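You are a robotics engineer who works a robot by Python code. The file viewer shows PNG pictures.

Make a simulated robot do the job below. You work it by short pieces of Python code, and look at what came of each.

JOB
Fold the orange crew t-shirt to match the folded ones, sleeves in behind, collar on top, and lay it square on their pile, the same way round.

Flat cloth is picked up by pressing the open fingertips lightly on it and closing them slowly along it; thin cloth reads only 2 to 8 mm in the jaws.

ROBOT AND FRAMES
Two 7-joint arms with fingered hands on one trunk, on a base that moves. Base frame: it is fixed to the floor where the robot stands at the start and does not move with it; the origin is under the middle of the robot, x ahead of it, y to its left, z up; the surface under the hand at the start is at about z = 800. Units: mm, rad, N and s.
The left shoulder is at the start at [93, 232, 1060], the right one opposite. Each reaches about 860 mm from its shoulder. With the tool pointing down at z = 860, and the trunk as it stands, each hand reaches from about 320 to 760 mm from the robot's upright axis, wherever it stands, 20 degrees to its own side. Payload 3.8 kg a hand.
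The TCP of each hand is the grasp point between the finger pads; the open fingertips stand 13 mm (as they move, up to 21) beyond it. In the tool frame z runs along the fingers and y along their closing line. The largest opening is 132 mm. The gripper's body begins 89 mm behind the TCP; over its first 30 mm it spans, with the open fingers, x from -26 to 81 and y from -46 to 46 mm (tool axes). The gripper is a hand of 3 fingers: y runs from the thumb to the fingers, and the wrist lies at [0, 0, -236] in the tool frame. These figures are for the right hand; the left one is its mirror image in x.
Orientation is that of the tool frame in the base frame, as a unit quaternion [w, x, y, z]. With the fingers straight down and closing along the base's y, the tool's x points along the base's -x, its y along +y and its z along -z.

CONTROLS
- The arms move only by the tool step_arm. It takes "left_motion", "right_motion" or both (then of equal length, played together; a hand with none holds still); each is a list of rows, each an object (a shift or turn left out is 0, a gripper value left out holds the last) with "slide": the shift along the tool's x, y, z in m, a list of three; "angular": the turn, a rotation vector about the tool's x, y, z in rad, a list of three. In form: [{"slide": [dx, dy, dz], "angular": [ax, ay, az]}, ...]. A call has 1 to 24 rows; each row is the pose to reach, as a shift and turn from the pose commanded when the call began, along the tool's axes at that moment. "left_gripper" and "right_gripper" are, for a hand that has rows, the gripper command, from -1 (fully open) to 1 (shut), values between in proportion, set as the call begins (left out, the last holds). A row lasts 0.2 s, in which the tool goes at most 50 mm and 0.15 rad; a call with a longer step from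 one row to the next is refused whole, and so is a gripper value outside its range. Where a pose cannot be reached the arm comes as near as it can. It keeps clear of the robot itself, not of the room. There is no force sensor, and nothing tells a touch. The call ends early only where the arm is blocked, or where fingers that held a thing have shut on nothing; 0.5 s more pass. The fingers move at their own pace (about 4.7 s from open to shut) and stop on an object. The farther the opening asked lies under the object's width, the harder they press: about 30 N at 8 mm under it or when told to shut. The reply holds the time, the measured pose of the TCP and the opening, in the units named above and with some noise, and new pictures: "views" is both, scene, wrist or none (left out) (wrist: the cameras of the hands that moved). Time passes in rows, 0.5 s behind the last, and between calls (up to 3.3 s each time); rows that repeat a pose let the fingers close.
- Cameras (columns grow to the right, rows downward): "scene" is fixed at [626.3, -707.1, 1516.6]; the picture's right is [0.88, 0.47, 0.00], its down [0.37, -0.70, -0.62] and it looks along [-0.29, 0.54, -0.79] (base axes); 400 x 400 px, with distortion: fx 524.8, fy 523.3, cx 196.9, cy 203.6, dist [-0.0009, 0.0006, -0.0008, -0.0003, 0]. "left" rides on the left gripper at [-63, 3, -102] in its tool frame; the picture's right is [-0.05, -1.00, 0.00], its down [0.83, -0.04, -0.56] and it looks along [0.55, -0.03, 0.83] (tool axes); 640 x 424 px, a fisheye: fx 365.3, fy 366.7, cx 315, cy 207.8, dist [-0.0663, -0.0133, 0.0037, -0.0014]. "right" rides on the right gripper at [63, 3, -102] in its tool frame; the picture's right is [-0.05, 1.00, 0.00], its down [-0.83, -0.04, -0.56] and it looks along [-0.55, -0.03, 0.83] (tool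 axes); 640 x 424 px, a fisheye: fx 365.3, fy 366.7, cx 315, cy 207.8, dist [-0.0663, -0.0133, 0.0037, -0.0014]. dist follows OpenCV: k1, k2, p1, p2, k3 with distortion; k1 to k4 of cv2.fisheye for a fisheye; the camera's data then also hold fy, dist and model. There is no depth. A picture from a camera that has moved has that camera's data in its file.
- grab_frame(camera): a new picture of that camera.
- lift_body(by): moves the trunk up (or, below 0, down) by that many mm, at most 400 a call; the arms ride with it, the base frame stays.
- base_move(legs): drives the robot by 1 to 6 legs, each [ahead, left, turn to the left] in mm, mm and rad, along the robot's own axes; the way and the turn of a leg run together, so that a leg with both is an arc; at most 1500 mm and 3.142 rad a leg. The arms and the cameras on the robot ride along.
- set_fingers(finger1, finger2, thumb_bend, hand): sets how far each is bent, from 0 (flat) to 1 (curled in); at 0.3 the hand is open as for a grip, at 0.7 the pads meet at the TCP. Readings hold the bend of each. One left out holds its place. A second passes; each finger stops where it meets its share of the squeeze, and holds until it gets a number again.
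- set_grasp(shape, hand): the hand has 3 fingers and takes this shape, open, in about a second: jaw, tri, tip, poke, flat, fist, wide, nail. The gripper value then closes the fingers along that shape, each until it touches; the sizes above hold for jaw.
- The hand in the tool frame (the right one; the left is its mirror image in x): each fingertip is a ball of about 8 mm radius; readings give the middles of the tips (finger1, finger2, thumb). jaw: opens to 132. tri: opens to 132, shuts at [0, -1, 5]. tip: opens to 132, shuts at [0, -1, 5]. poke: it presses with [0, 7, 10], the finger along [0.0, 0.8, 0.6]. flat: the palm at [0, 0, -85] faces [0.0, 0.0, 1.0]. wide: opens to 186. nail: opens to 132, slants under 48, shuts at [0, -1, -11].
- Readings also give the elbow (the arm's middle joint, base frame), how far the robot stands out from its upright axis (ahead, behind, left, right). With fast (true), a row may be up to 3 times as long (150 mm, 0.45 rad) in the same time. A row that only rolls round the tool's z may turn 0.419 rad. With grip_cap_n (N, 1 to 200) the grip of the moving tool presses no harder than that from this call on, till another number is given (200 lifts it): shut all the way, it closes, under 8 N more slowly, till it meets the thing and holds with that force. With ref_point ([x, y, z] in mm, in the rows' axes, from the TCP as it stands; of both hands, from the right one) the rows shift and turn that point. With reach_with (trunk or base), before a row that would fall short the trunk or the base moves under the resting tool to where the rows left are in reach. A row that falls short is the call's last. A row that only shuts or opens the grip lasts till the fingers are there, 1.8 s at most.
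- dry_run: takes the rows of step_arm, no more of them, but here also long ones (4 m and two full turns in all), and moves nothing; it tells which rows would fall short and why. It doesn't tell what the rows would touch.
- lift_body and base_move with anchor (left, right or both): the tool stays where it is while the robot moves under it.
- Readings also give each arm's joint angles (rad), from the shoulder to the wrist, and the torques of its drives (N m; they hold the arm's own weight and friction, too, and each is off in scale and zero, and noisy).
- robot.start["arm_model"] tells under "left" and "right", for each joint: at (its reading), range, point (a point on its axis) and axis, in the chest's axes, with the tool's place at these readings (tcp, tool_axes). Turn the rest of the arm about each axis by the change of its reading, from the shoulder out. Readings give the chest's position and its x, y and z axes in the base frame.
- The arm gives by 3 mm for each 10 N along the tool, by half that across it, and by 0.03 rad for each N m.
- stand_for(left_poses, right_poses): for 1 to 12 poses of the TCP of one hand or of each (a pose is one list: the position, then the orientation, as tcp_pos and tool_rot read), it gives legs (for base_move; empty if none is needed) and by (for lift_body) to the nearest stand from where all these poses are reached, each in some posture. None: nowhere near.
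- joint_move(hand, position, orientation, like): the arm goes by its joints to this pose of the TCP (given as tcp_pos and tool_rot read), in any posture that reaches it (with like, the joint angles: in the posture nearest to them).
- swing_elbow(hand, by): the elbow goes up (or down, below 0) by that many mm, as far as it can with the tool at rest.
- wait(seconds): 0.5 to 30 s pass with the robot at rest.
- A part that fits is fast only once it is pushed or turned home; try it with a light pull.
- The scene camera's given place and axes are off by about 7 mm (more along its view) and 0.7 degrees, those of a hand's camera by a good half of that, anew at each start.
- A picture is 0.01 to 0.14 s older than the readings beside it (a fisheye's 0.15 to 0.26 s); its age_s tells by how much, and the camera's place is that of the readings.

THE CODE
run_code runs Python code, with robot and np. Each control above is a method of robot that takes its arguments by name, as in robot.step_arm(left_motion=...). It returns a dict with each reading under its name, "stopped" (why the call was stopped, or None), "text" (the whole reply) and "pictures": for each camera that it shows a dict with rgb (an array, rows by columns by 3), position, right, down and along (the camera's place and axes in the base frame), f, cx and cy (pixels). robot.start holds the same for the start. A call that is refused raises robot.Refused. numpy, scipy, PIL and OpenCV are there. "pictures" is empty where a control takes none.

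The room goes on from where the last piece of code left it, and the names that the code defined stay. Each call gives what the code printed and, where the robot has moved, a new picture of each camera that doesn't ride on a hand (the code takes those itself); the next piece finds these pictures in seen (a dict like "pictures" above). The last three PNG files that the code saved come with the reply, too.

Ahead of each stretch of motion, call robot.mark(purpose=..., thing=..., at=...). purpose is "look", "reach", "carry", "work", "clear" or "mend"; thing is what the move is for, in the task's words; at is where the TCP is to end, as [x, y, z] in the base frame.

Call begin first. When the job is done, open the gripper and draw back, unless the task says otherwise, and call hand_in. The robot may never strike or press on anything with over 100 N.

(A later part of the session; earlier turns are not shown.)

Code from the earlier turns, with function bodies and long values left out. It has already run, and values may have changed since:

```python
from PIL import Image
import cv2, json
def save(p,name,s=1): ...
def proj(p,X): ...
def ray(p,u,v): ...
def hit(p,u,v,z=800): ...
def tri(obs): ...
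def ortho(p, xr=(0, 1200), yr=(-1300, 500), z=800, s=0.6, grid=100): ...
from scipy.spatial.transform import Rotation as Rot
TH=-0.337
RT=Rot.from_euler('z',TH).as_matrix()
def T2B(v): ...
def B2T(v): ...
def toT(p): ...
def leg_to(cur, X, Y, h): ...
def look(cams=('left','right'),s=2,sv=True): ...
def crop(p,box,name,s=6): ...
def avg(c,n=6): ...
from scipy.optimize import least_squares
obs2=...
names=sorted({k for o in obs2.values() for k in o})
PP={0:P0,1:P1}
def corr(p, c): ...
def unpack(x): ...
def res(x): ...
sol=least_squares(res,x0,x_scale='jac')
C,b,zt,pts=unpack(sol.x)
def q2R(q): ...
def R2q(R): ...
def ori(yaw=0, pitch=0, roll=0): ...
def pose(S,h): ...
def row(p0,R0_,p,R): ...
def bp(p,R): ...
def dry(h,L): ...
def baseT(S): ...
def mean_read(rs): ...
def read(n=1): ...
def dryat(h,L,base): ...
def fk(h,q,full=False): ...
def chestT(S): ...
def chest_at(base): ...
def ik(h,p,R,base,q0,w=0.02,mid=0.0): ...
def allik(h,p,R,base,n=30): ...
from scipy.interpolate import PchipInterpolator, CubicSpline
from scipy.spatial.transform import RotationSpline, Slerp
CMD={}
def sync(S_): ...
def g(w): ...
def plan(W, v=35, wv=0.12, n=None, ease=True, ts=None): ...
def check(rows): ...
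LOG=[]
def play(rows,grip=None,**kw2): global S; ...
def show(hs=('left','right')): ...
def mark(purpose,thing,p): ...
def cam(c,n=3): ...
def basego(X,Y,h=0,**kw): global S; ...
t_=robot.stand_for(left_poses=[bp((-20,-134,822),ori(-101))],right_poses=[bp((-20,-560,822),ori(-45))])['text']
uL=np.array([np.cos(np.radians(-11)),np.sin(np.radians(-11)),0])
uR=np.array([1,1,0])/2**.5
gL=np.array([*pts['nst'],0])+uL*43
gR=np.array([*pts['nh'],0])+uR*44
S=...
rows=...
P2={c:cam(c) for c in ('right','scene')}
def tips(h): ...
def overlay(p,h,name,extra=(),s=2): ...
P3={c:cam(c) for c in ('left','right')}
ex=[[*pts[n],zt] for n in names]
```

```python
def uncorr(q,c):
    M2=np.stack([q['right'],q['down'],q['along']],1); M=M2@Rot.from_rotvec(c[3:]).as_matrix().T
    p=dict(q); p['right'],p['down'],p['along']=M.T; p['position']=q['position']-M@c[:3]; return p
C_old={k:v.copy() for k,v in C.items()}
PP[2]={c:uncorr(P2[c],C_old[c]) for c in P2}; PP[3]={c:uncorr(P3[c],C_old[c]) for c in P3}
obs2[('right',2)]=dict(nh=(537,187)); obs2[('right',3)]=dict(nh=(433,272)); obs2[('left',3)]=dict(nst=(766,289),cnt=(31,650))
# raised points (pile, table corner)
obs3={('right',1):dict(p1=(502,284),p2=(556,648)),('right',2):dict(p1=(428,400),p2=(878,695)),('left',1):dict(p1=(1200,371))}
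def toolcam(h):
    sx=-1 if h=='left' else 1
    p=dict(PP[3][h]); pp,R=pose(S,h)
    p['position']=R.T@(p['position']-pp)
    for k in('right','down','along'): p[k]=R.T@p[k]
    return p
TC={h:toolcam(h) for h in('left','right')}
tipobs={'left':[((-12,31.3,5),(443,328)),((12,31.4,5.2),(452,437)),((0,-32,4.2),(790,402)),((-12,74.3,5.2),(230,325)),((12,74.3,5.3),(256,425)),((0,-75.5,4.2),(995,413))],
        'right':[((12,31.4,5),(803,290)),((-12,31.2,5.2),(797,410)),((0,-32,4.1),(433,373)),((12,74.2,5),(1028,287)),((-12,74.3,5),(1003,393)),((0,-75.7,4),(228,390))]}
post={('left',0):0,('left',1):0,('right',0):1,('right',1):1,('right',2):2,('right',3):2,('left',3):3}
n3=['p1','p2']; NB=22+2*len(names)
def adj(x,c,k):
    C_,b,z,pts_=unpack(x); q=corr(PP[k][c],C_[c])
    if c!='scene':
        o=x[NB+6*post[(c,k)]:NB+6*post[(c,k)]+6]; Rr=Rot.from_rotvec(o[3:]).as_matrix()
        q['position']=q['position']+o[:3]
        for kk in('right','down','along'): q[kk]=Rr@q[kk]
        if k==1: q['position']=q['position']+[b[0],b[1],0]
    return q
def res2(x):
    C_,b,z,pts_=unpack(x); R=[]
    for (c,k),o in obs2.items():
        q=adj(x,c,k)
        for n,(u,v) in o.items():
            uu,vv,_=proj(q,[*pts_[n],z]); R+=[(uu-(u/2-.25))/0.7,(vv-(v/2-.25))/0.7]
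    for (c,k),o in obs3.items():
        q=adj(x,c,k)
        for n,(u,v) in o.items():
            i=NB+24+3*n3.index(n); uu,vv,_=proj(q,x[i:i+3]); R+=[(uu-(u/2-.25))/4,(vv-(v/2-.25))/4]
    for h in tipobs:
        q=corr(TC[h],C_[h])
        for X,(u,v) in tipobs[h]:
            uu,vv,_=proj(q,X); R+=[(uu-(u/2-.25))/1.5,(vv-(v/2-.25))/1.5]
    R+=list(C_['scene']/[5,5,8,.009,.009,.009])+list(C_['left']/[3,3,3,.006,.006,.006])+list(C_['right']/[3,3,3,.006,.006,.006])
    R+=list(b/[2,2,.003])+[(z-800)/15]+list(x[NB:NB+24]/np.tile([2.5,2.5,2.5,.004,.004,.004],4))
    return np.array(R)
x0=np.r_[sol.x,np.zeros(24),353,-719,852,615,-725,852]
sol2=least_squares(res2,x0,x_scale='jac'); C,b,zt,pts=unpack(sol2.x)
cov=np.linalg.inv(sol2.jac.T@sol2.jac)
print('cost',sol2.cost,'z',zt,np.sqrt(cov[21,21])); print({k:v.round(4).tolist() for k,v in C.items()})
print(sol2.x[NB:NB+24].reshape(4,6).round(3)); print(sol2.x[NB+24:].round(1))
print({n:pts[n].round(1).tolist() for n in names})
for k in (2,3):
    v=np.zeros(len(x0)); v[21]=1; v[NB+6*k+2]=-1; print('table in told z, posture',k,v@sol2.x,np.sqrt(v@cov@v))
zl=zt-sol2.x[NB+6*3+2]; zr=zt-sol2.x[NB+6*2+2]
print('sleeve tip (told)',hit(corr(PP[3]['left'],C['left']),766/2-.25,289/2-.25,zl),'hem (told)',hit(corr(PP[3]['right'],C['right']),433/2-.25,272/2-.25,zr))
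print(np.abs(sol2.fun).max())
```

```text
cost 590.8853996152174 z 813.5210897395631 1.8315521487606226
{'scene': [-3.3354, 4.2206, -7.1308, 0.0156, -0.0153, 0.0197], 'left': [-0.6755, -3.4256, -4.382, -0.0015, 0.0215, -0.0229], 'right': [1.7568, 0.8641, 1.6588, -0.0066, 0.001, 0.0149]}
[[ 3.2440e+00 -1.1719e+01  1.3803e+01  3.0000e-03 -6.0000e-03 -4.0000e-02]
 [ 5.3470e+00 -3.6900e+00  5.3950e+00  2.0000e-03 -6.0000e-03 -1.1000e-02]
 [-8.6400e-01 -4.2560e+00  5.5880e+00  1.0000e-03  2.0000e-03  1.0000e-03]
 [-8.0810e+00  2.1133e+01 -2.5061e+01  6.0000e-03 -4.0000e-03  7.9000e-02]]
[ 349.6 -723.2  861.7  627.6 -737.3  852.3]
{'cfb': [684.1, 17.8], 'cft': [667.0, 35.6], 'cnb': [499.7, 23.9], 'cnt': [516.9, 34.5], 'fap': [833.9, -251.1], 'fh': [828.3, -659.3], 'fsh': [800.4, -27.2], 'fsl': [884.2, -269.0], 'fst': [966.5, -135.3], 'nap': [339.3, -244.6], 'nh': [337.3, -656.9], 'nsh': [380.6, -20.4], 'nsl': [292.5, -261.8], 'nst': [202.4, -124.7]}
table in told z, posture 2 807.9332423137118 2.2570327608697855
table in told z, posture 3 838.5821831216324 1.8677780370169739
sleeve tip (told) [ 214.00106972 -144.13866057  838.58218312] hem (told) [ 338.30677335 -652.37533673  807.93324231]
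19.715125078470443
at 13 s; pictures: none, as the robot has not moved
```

```python
obs2[('left',3)]=dict(nst=(766,289),cft=(31,651))
sol2=least_squares(res2,x0,x_scale='jac'); C,b,zt,pts=unpack(sol2.x)
cov=np.linalg.inv(sol2.jac.T@sol2.jac)
print('cost',sol2.cost,'z',zt,np.sqrt(cov[21,21])); print({k:v.round(4).tolist() for k,v in C.items()})
np.set_printoptions(suppress=True,linewidth=160)
print(sol2.x[NB:NB+24].reshape(4,6).round(3)); print(sol2.x[NB+24:].round(1))
print({n:pts[n].round(1).tolist() for n in names})
for k in (2,3):
    v=np.zeros(len(x0)); v[21]=1; v[NB+6*k+2]=-1; print('table in told z, posture',k,v@sol2.x,np.sqrt(v@cov@v))
zl=zt-sol2.x[NB+6*3+2]; zr=zt-sol2.x[NB+6*2+2]
nstL=hit(corr(PP[3]['left'],C['left']),766/2-.25,289/2-.25,zl); nhR=hit(corr(PP[3]['right'],C['right']),433/2-.25,272/2-.25,zr)
print('sleeve tip (told)',nstL,'hem (told)',nhR)
print(np.abs(sol2.fun).max())
```

```text
cost 38.481405355915115 z 799.615350009097 1.926442907811152
{'scene': [-3.8574, 2.1946, -0.7121, 0.0099, -0.0111, 0.0071], 'left': [2.1504, -3.2714, -5.694, -0.0028, 0.0011, -0.0036], 'right': [1.9988, 0.5408, 2.3272, -0.0088, 0.001, 0.0108]}
[[ 0.064 -0.577  0.637  0.002 -0.003 -0.003]
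 [ 2.63   1.338 -1.578  0.003  0.    -0.004]
 [ 0.708  0.362 -0.679  0.     0.002  0.   ]
 [-3.093 -0.093  1.913  0.002 -0.004  0.009]]
[ 353.1 -723.8  847.9  630.  -733.1  844.5]
{'cfb': [682.6, 30.0], 'cft': [665.2, 46.9], 'cnb': [496.5, 33.8], 'cnt': [511.4, 47.8], 'fap': [837.1, -241.3], 'fh': [835.5, -654.0], 'fsh': [800.7, -14.9], 'fsl': [888.1, -259.0], 'fst': [969.4, -122.7], 'nap': [337.2, -239.6], 'nh': [339.8, -655.9], 'nsh': [376.5, -12.2], 'nsl': [290.1, -257.4], 'nst': [204.5, -124.4]}
table in told z, posture 2 800.2941569764286 2.3325060952688546
table in told z, posture 3 797.702346962186 2.269269684012401
sleeve tip (told) [ 207.60599404 -124.3833666   797.70234696] hem (told) [ 339.17343927 -656.34797121  800.29415698]
2.26994577676174
at 13 s; pictures: none, as the robot has not moved
```

```python
def jac(h,S_):
    cp,cR=chestT(S_); P_,Rt,pp,ax=fk(h,S_[h+'_joint angles'],True)
    return cR@np.cross(ax,P_-pp).T
def force(h,S_,Sref):
    J=jac(h,S_); d=np.array(S_[h+'_joint torques'])-np.array(Sref[h+'_joint torques'])
    w=np.array([.35,.35,.25,.25,.1,.1,.1])
    return -np.linalg.lstsq(J.T/w[:,None],d/w,rcond=None)[0]
gL=np.array([*nstL[:2],0])+uL*44; gR=np.array([*nhR[:2],0])+uR*45
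mark('reach','near sleeve and hem corner of the orange t-shirt',gL+[0,0,815])
play(plan({'left':[(gL+[0,0,822],ori(-101))],'right':[(gR+[0,0,823],ori(-45))]},v=14)); show(); Sref=S
play(plan({'left':[(gL+[0,0,816],ori(-101))],'right':[(gR+[0,0,817],ori(-45))]},n=2,ease=False)); show()
for h in('left','right'):
    print(h,force(h,S,Sref).round(1)); overlay(cam(h),h,h+'.png')
```

```text
left p [ 251.  -133.   821.7] err [ 0.2 -0.2 -0.3] [ 0.    -0.004 -0.001] w 45.9 q [1.87, 1.3, -1.27, 2.02, -1.5, 1.5, -2.19] 
    tau [12.69, 7.74, 4.4, 0.22, -0.27, -0.14, -0.29] tips [[-11.9, 31.2, 5.0], [12.4, 31.5, 5.3], [0.5, -32.1, 4.3]] bend [0.56, 0.56, 0.56]
right p [ 370.7 -623.6  823. ] err [-0.2  0.9  0. ] [ 0.001  0.002 -0.001] w 46.2 q [1.91, 1.24, -1.34, 1.46, 1.68, -1.5, -0.14] 
    tau [15.37, 5.38, 7.11, -2.04, -0.17, 0.19, 0.09] tips [[11.5, 31.7, 5.1], [-11.8, 30.8, 5.8], [-0.2, -31.8, 3.9]] bend [0.56, 0.56, 0.56]
t 13.9 base [-223.1   -333.424    0.003] chest [-175.1 -334.2 1044.9]
left p [ 251.  -133.1  815.7] err [ 0.2 -0.3 -0.3] [ 0.    -0.004 -0.001] w 45.9 q [1.86, 1.3, -1.27, 2.02, -1.51, 1.49, -2.18] 
    tau [11.81, 7.05, 4.06, -0.01, -0.22, -0.06, -0.23] tips [[-11.9, 31.2, 5.0], [12.4, 31.5, 5.3], [0.5, -32.1, 4.3]] bend [0.56, 0.56, 0.56]
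right p [ 370.7 -623.6  817.4] err [-0.2  0.9  0.4] [-0.002  0.001 -0.001] w 46.2 q [1.9, 1.24, -1.34, 1.46, 1.67, -1.49, -0.14] 
    tau [15.59, 6.39, 6.83, -1.28, -0.05, 0.11, 0.12] tips [[11.5, 31.7, 5.1], [-11.8, 30.8, 5.8], [-0.2, -31.8, 3.9]] bend [0.56, 0.56, 0.56]
t 14.7 base [-223.1   -333.424    0.003] chest [-175.3 -334.1 1044.9]
left [0. 0. 0.]
right [ 0.  0. -0.]
at 15 s; pictures: scene, left.png, right.png
```

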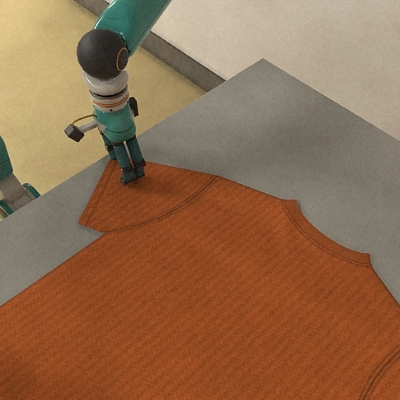

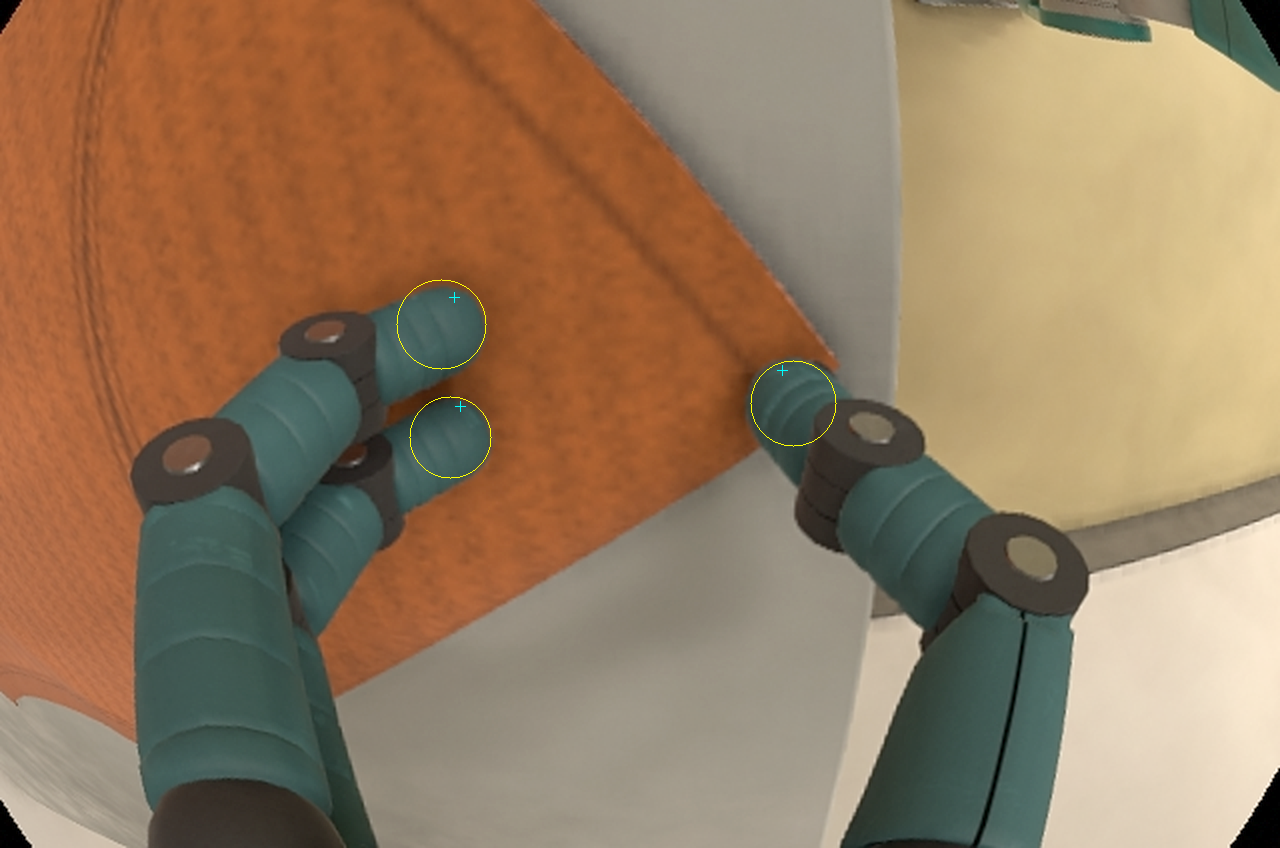

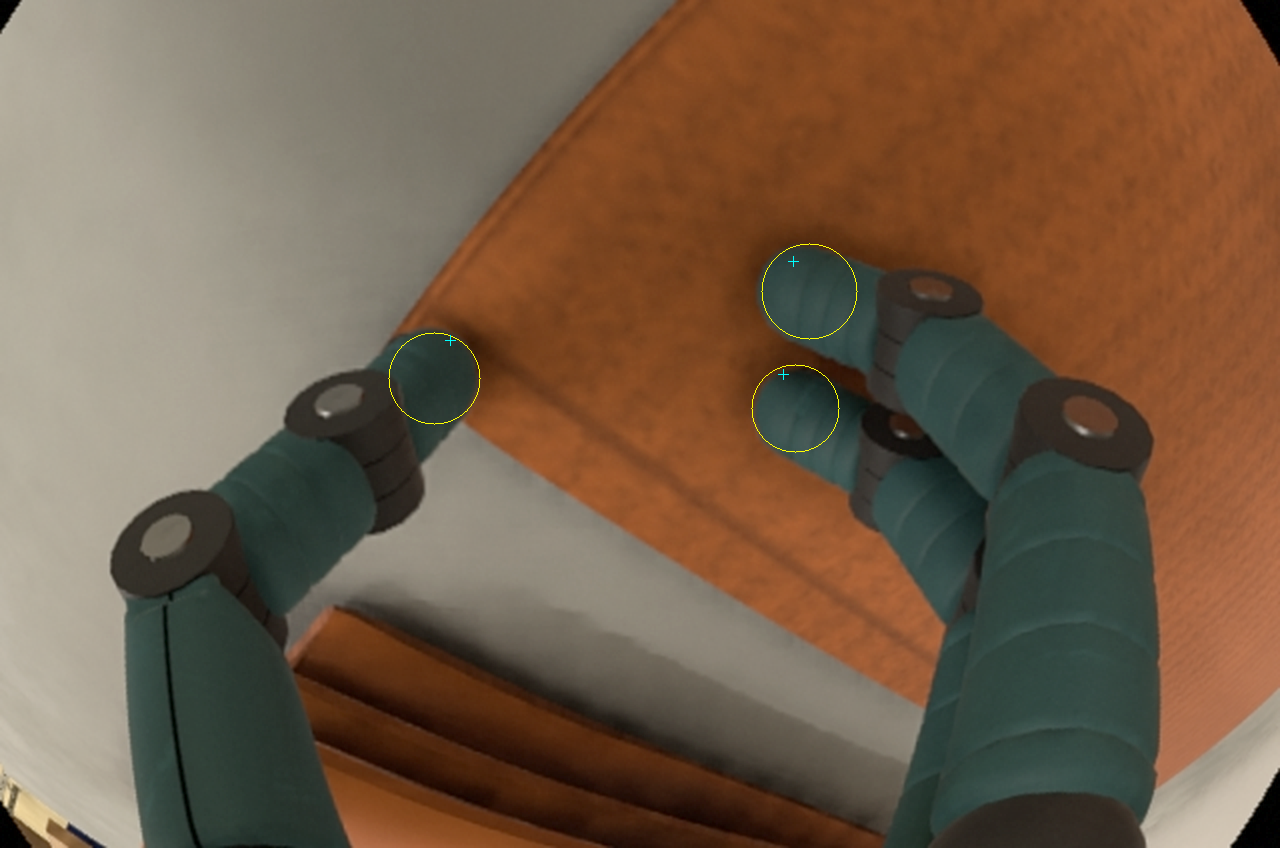

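```python
def force(h,S_,Sref):
    J=jac(h,S_)/1000; d=np.array(S_[h+'_joint torques'])-np.array(Sref[h+'_joint torques'])
    w=np.array([.35,.35,.25,.25,.1,.1,.1])
    return -np.linalg.lstsq(J.T/w[:,None],d/w,rcond=None)[0]
for h in('left','right'): print(h,force(h,S,Sref).round(1))
Sref=mean_read([Sref,S])
play(plan({'left':[(gL+[0,0,812],ori(-101))],'right':[(gR+[0,0,813],ori(-45))]},n=1,ease=False)); show()
for h in('left','right'):
    print(h,force(h,S,Sref).round(1))
def zoom2(name='z.png',box=(150,90,490,300),s=3):
    ims=[]
    for h in('left','right'):
        a=avg(h,2)['rgb'][box[1]:box[3],box[0]:box[2]]; a=cv2.resize(a,None,fx=s,fy=s,interpolation=cv2.INTER_CUBIC)
        ims.append(np.clip((a/255.)**0.8*290,0,255).astype('u1'))
    Image.fromarray(np.vstack(ims)).save(name)
zoom2()
```

```text
left [0.1 0.  1.7]
right [ 1.   0.1 -0.6]
left p [ 250.9 -132.9  812. ] err [ 0.1 -0.1  0. ] [-0.002 -0.004 -0.001] w 45.9 q [1.85, 1.3, -1.28, 2.02, -1.52, 1.48, -2.18] 
    tau [11.2, 7.37, 4.06, 0.33, -0.12, 0.01, -0.18] tips [[-11.9, 31.2, 5.0], [12.4, 31.5, 5.3], [0.5, -32.1, 4.3]] bend [0.56, 0.56, 0.56]
right p [ 370.8 -623.6  816.4] err [-0.2  1.   3.4] [-0.007 -0.    -0.002] w 46.5 q [1.89, 1.24, -1.34, 1.46, 1.67, -1.48, -0.14] 
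    tau [11.8, 5.59, 4.72, -1.03, -0.1, -0.16, 0.12] tips [[11.5, 31.7, 5.1], [-11.8, 30.8, 5.8], [-0.2, -31.8, 3.9]] bend [0.56, 0.56, 0.56]
t 15.3 base [-223.133 -333.33     0.003] chest [-175.7 -334.  1045. ]
left [ 0.7 -0.2  1. ]
right [1.3 0.7 6.3]
at 15 s; pictures: scene, z.png
```

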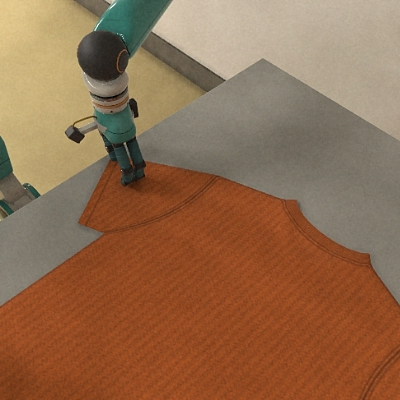

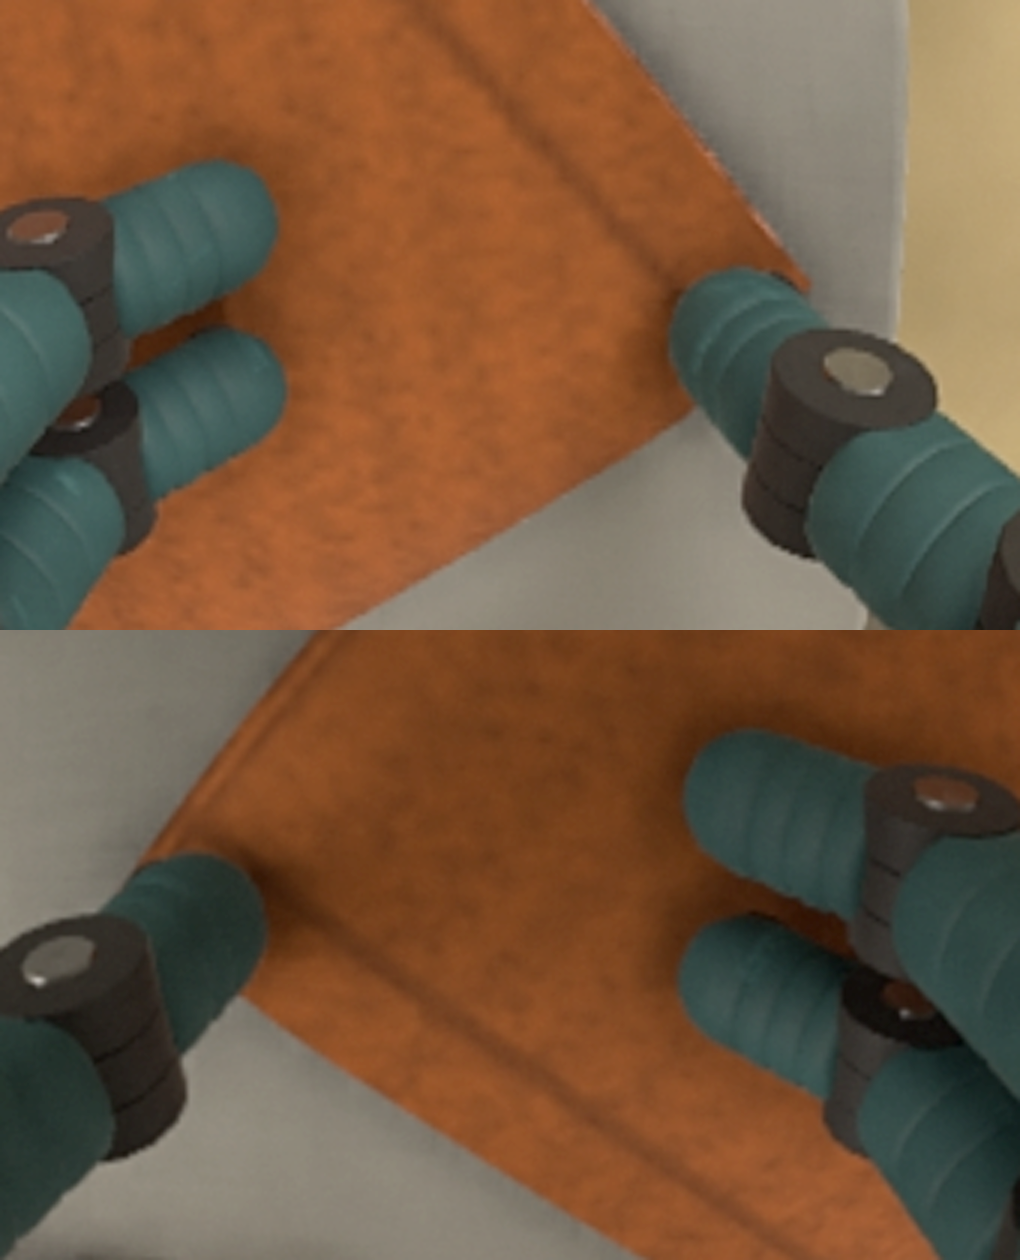

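```python
play(plan({'left':[(gL+[0,0,809],ori(-101))],'right':[(gR+[0,0,814],ori(-45))]},n=1,ease=False)); show()
for h in('left','right'): print(h,force(h,S,Sref).round(1))
```

```text
left p [ 250.8 -133.   811.5] err [-0.  -0.2  2.5] [-0.005 -0.003 -0.001] w 46.2 q [1.85, 1.3, -1.27, 2.02, -1.52, 1.48, -2.18] 
    tau [10.61, 7.25, 2.75, 0.22, 0.06, -0.17, -0.21] tips [[-11.9, 31.2, 5.0], [12.4, 31.5, 5.3], [0.5, -32.1, 4.3]] bend [0.56, 0.56, 0.56]
right p [ 370.8 -623.7  816.7] err [-0.2  0.8  2.7] [-0.007 -0.    -0.002] w 46.2 q [1.89, 1.24, -1.34, 1.46, 1.67, -1.48, -0.14] 
    tau [13.72, 5.12, 5.83, -1.51, 0.05, -0.18, 0.09] tips [[11.5, 31.7, 5.1], [-11.8, 30.8, 5.8], [-0.2, -31.8, 3.9]] bend [0.56, 0.56, 0.56]
t 15.9 base [-223.133 -333.33     0.003] chest [-175.7 -334.1 1044.9]
left [0.8 0.4 4.1]
right [1.4 0.1 2.9]
at 16 s; pictures: scene
```

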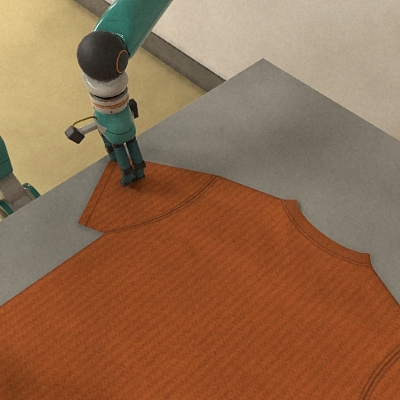

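```python
def tilt(R,a): return R@Rot.from_rotvec([a,0,0]).as_matrix()
mark('work','pinch the near sleeve and hem corner',gL+[0,0,811])
rows={'left':[(gL+[0,0,809.3],tilt(ori(-101),-0.012))]*8,'right':[(gR+[0,0,814.4],tilt(ori(-45),-0.012))]*8}
play(rows,{'left':1,'right':1}); show()
for h in('left','right'): print(h,force(h,S,Sref).round(1))
zoom2()
```

```text
left p [ 251.2 -133.2  811.9] err [ 0.4 -0.5  2.6] [-0.004 -0.     0.002] w 0.0 q [1.85, 1.3, -1.27, 2.03, -1.53, 1.48, -2.18] 
    tau [9.97, 8.11, 2.47, 0.44, -0.08, 0.37, -0.24] tips [[-12.6, 8.1, 5.2], [11.8, 7.6, 5.7], [0.7, -8.9, 3.6]] bend [0.7, 0.7, 0.7]
right p [ 370.5 -622.6  817.3] err [-0.5  1.9  2.9] [-0.004  0.001 -0.004] w 0.0 q [1.89, 1.25, -1.34, 1.47, 1.67, -1.48, -0.14] 
    tau [12.86, 6.18, 5.06, -1.84, -0.24, -0.48, 0.11] tips [[12.6, 11.1, 6.1], [-11.9, 9.7, 6.6], [0.5, -8.3, 4.8]] bend [0.68, 0.68, 0.7]
t 17.9 base [-223.1   -333.424    0.003] chest [-175.7 -334.1 1044.9]
left [ 1.4 -1.8  3.9]
right [1.7 2.  3.9]
at 18 s; pictures: scene, z.png
```

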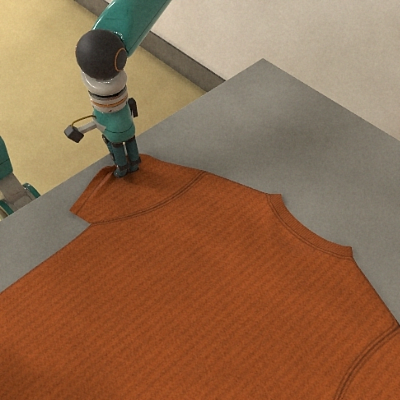

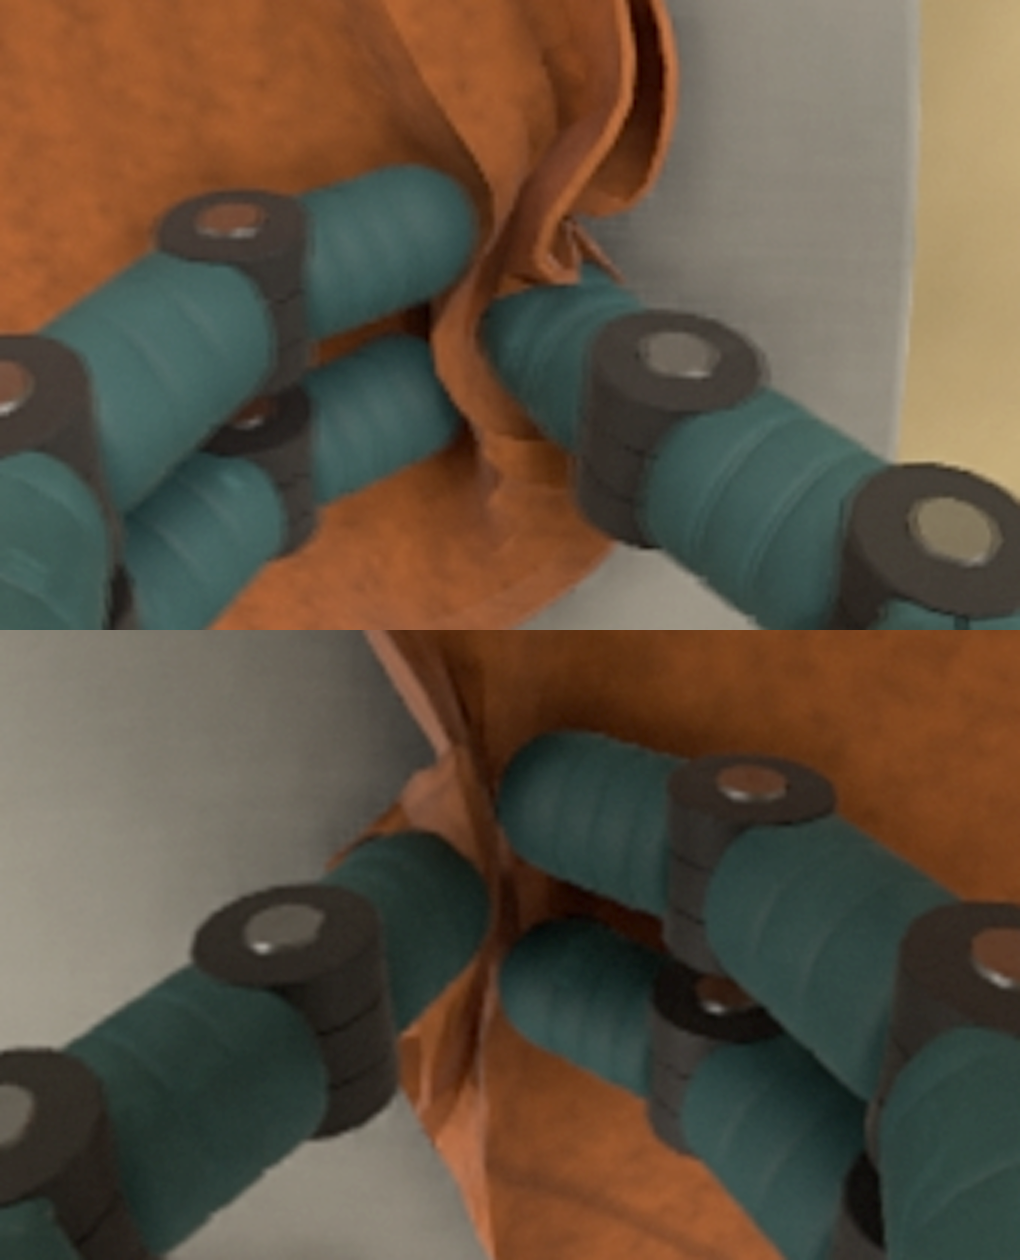

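```python
S=robot.set_fingers(finger1=0.74,finger2=0.74,thumb_bend=0.74,hand='left'); print(S['stopped']); show()
zoom2()
```

```text
None
left p [ 250.5 -132.8  810.6] err [-0.3 -0.1  1.3] [ 0.     0.    -0.001] w 3.1 q [1.85, 1.3, -1.28, 2.03, -1.53, 1.48, -2.18] 
    tau [10.6, 8.07, 2.83, -0.1, -0.16, 0.48, -0.16] tips [[-11.7, 7.6, 3.4], [11.2, 7.1, 4.6], [0.2, -6.2, 3.6]] bend [0.71, 0.71, 0.7]
right p [ 370.5 -623.   817.3] err [-0.4  1.5  2.9] [-0.002 -0.003 -0.004] w 0.0 q [1.89, 1.25, -1.34, 1.47, 1.67, -1.48, -0.14] 
    tau [12.57, 5.95, 5.01, -1.77, -0.36, -0.09, 0.11] tips [[12.4, 8.9, 5.8], [-12.0, 8.9, 5.7], [-0.3, -5.7, 5.2]] bend [0.69, 0.69, 0.7]
t 19.7 base [-223.1   -333.424    0.003] chest [-175.7 -334.1 1044.9]
at 20 s; pictures: scene, z.png
```

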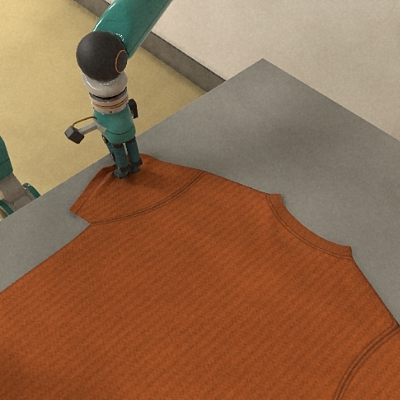

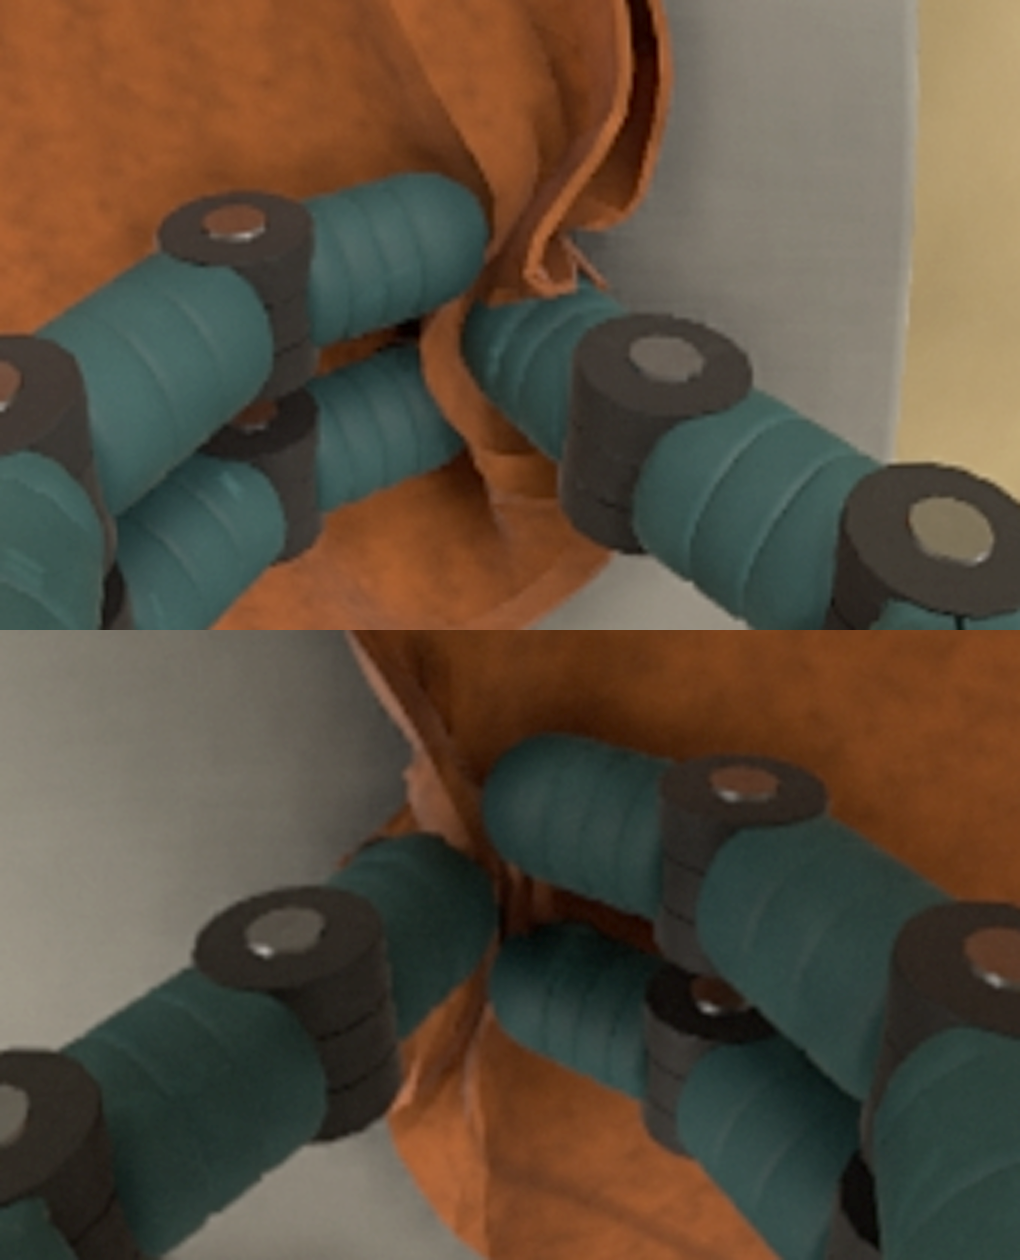

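```python
W={'left':[((238,-134,840),ori(-101,-3)),((175,-136,880),ori(-101,-13)),((105,-137,903),ori(-101,-22))],
   'right':[((355,-617,835),ori(-45)),((280,-612,848),ori(-47)),((202,-610,853),ori(-50))]}
rows=plan(W,v=18); print(len(rows['left']),check(rows))
mark('work','draw the orange t-shirt nearer by its near side',(105,-137,903))
play(rows); show()
P4={c:cam(c) for c in('left','right','scene')}
save(P4['left'],'left.png',1.5); save(P4['right'],'right.png',1.5)
Image.fromarray(ortho(P4['scene'],xr=(50,800),yr=(-650,200),z=802,s=1.3,grid=50)).save('o.png')
```

```text
12 ['every row is in reach']
left p [ 105.6 -136.9  903.2] err [0.6 0.1 0.2] [ 0.007 -0.002 -0.004] w 3.1 q [1.98, 1.4, -1.19, 2.21, -0.96, 1.7, -2.03] 
    tau [9.99, 6.67, 4.13, -0.64, 0.33, 0.25, -0.27] tips [[-12.2, 6.4, 2.9], [12.1, 7.1, 3.3], [0.2, -8.2, 3.6]] bend [0.71, 0.71, 0.7]
right p [ 201.4 -609.8  853.2] err [-0.6  0.2  0.2] [ 0.001  0.004 -0.001] w 0.0 q [1.9, 1.62, -1.29, 2.2, 1.76, -1.47, 0.32] 
    tau [10.38, 4.55, 6.52, -2.5, 0.04, -0.04, 0.07] tips [[12.4, 8.9, 5.8], [-12.0, 8.1, 5.8], [0.4, -5.3, 4.7]] bend [0.69, 0.7, 0.7]
t 24.8 base [-223.1   -333.424    0.003] chest [-174.9 -334.2 1044.2]
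at 25 s; pictures: scene, left.png, right.png, o.png
```

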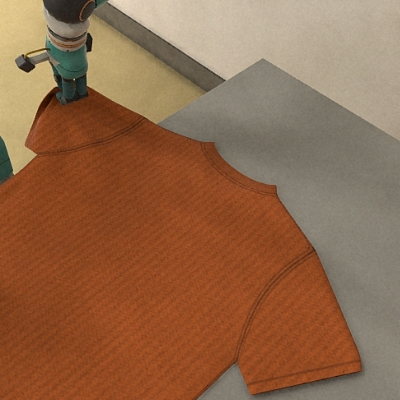

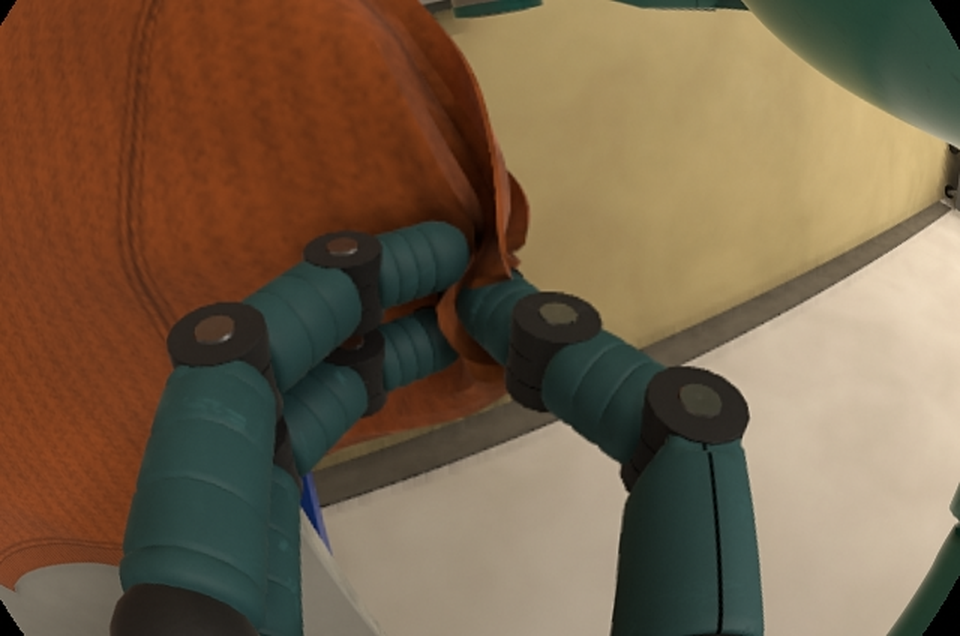

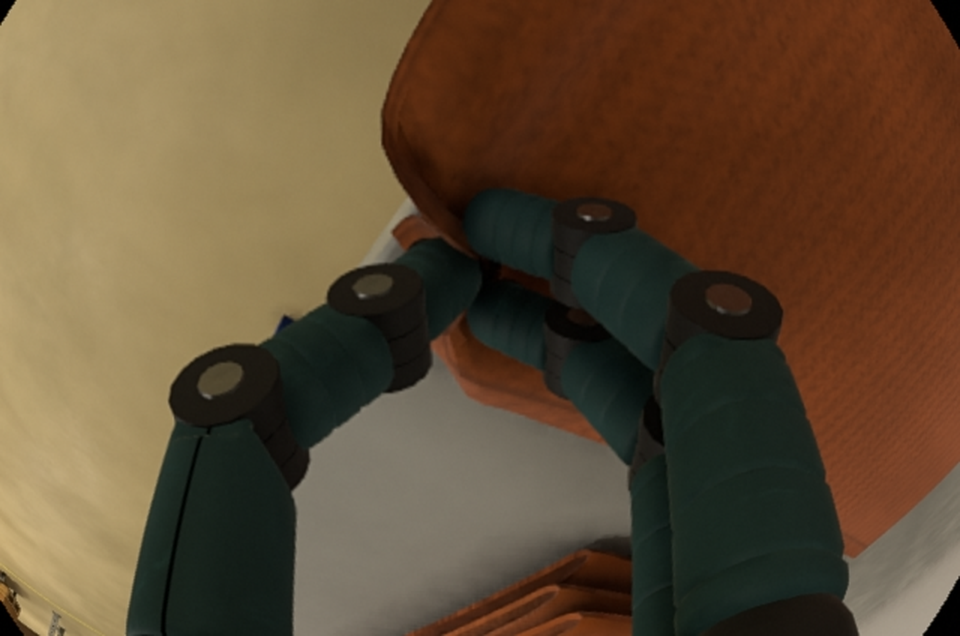

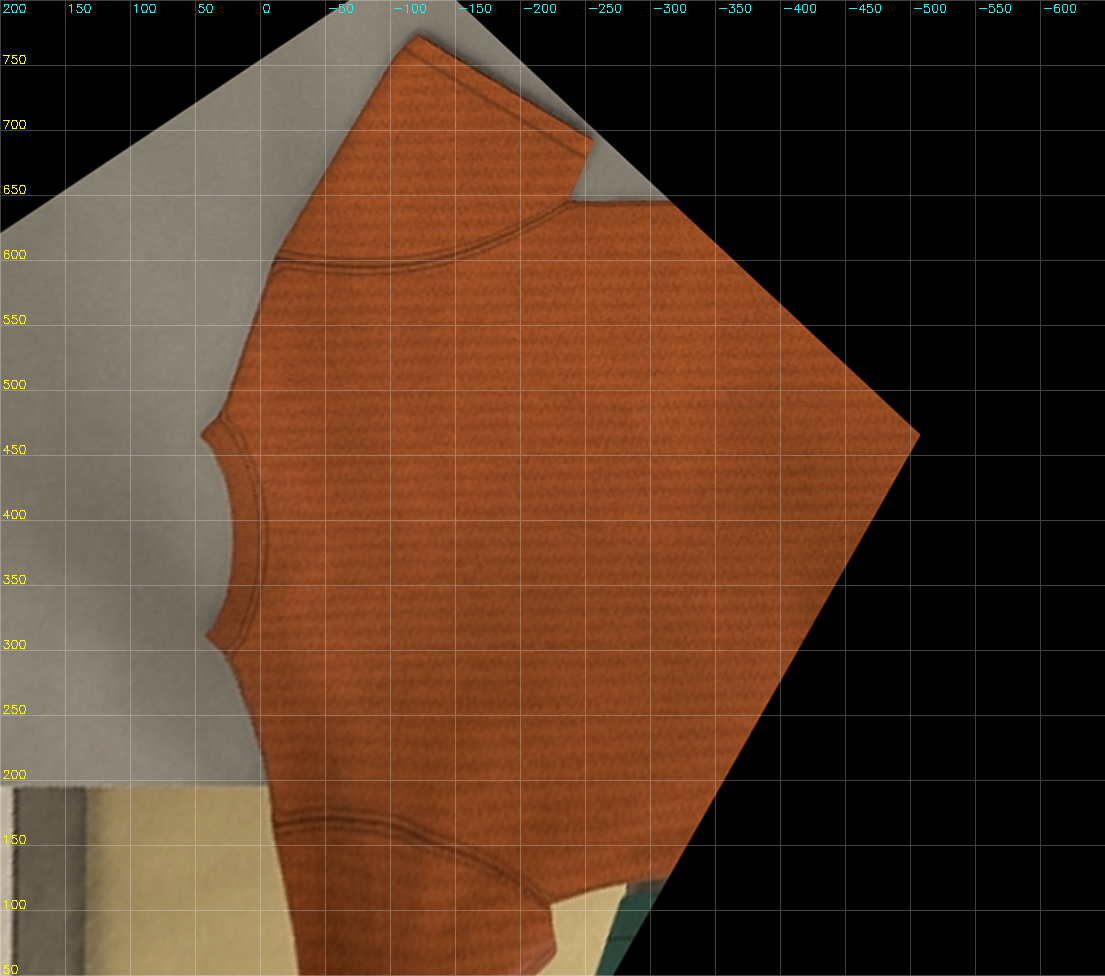

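```python
print('far hem',hit(P4['right'],855/1.5,558/1.5,802))
print('collar far tip (left cam)',hit(P4['left'],14/1.5,590/1.5,802))
crop(P4['right'],(500,280,640,424),'a.png',6)
Image.fromarray(ortho(P4['right'],xr=(100,750),yr=(-850,-250),z=802,s=1.5,grid=50)).save('o.png')
```

```text
far hem [ 656.76203363 -651.3043164   802.        ]
collar far tip (left cam) [460.62744542  39.6189716  802.        ]
at 25 s; pictures: a.png, o.png
```

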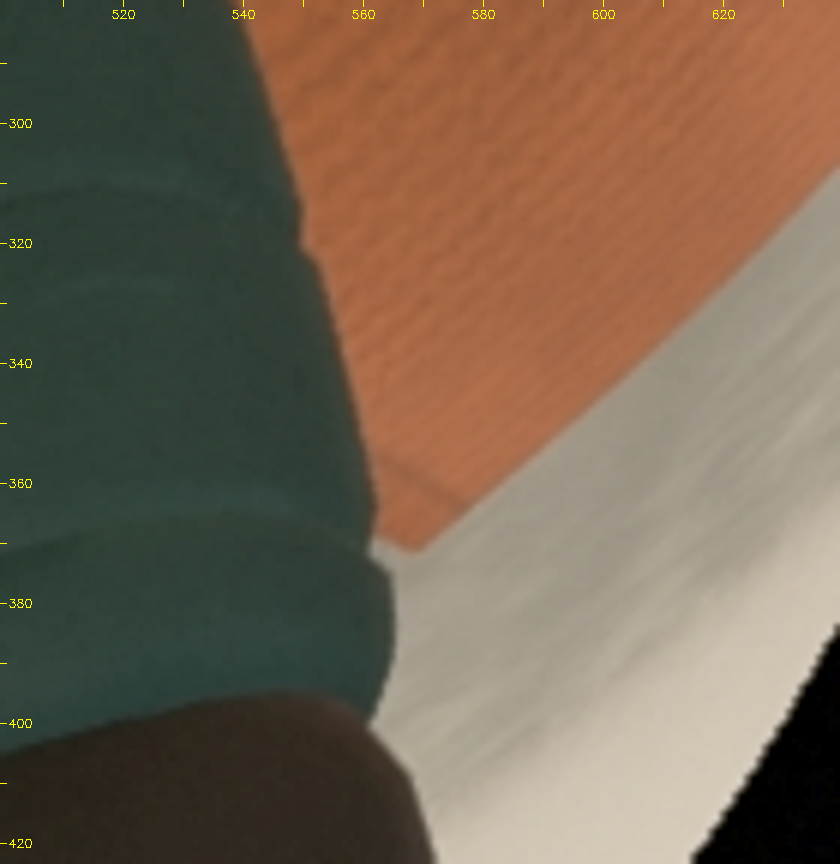

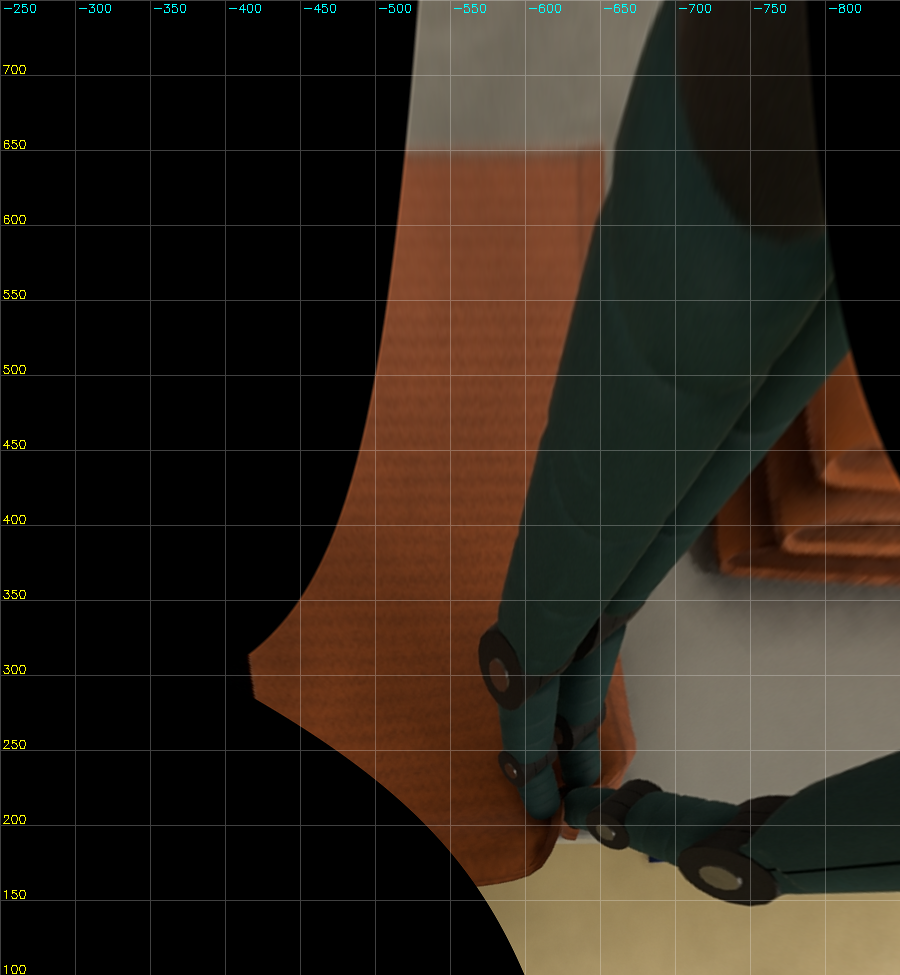

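```python
W={'left':[((175,-137,952),ori(-98,-12)),((254,-136,978),ori(-92,-2)),((330,-135,935),ori(-85,4)),((385,-134,872),ori(-79,8))],
   'right':[((232,-609,878),ori(-68)),((268,-607,890),ori(-92)),((300,-606,876),ori(-116)),((318,-606,850),ori(-135))]}
rows=plan(W,v=22); print(len(rows['left']),check(rows))
mark('work','fold the near side and sleeve of the orange t-shirt in',(385,-134,872))
play(rows); show()
def views(tag=None,xr=(150,800),yr=(-650,200)):
    Q={c:cam(c) for c in('left','right','scene')}
    ims=[np.clip((cv2.resize(Q[c]['rgb'],None,fx=1.5,fy=1.5,interpolation=cv2.INTER_CUBIC)/255.)**0.8*290,0,255).astype('u1') for c in('left','right')]
    Image.fromarray(np.vstack(ims)).save('hands.png')
    Image.fromarray(ortho(Q['scene'],xr=xr,yr=yr,z=805,s=1.3,grid=50)).save('o.png')
    return Q
P5=views(); save(P5['scene'],'scene.png',2.5)
```

```text
17 ['every row is in reach']
left p [ 385.2 -133.7  871.4] err [ 0.2  0.3 -0.6] [-0.003 -0.002  0.001] w 3.1 q [2.0, 1.13, -1.27, 1.55, -1.56, 1.52, -2.07] 
    tau [13.96, 8.42, 4.75, -0.35, -0.21, -0.31, -0.28] tips [[-11.9, 6.0, 3.3], [12.1, 7.1, 3.3], [-0.5, -7.4, 2.9]] bend [0.71, 0.71, 0.7]
right p [ 317.  -605.7  849.9] err [-1.   0.3 -0.1] [-0.002 -0.002 -0.003] w 0.0 q [1.99, 1.36, -1.39, 1.73, 1.73, -1.5, 1.59] 
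    tau [14.14, 5.56, 7.49, -1.79, -0.13, 0.07, 0.05] tips [[12.1, 9.1, 4.3], [-12.1, 7.1, 6.3], [0.2, -4.1, 3.9]] bend [0.7, 0.7, 0.7]
t 29.0 base [-223.227 -333.363    0.003] chest [-175.1 -334.2 1044.3]
at 29 s; pictures: scene, hands.png, o.png, scene.png
```

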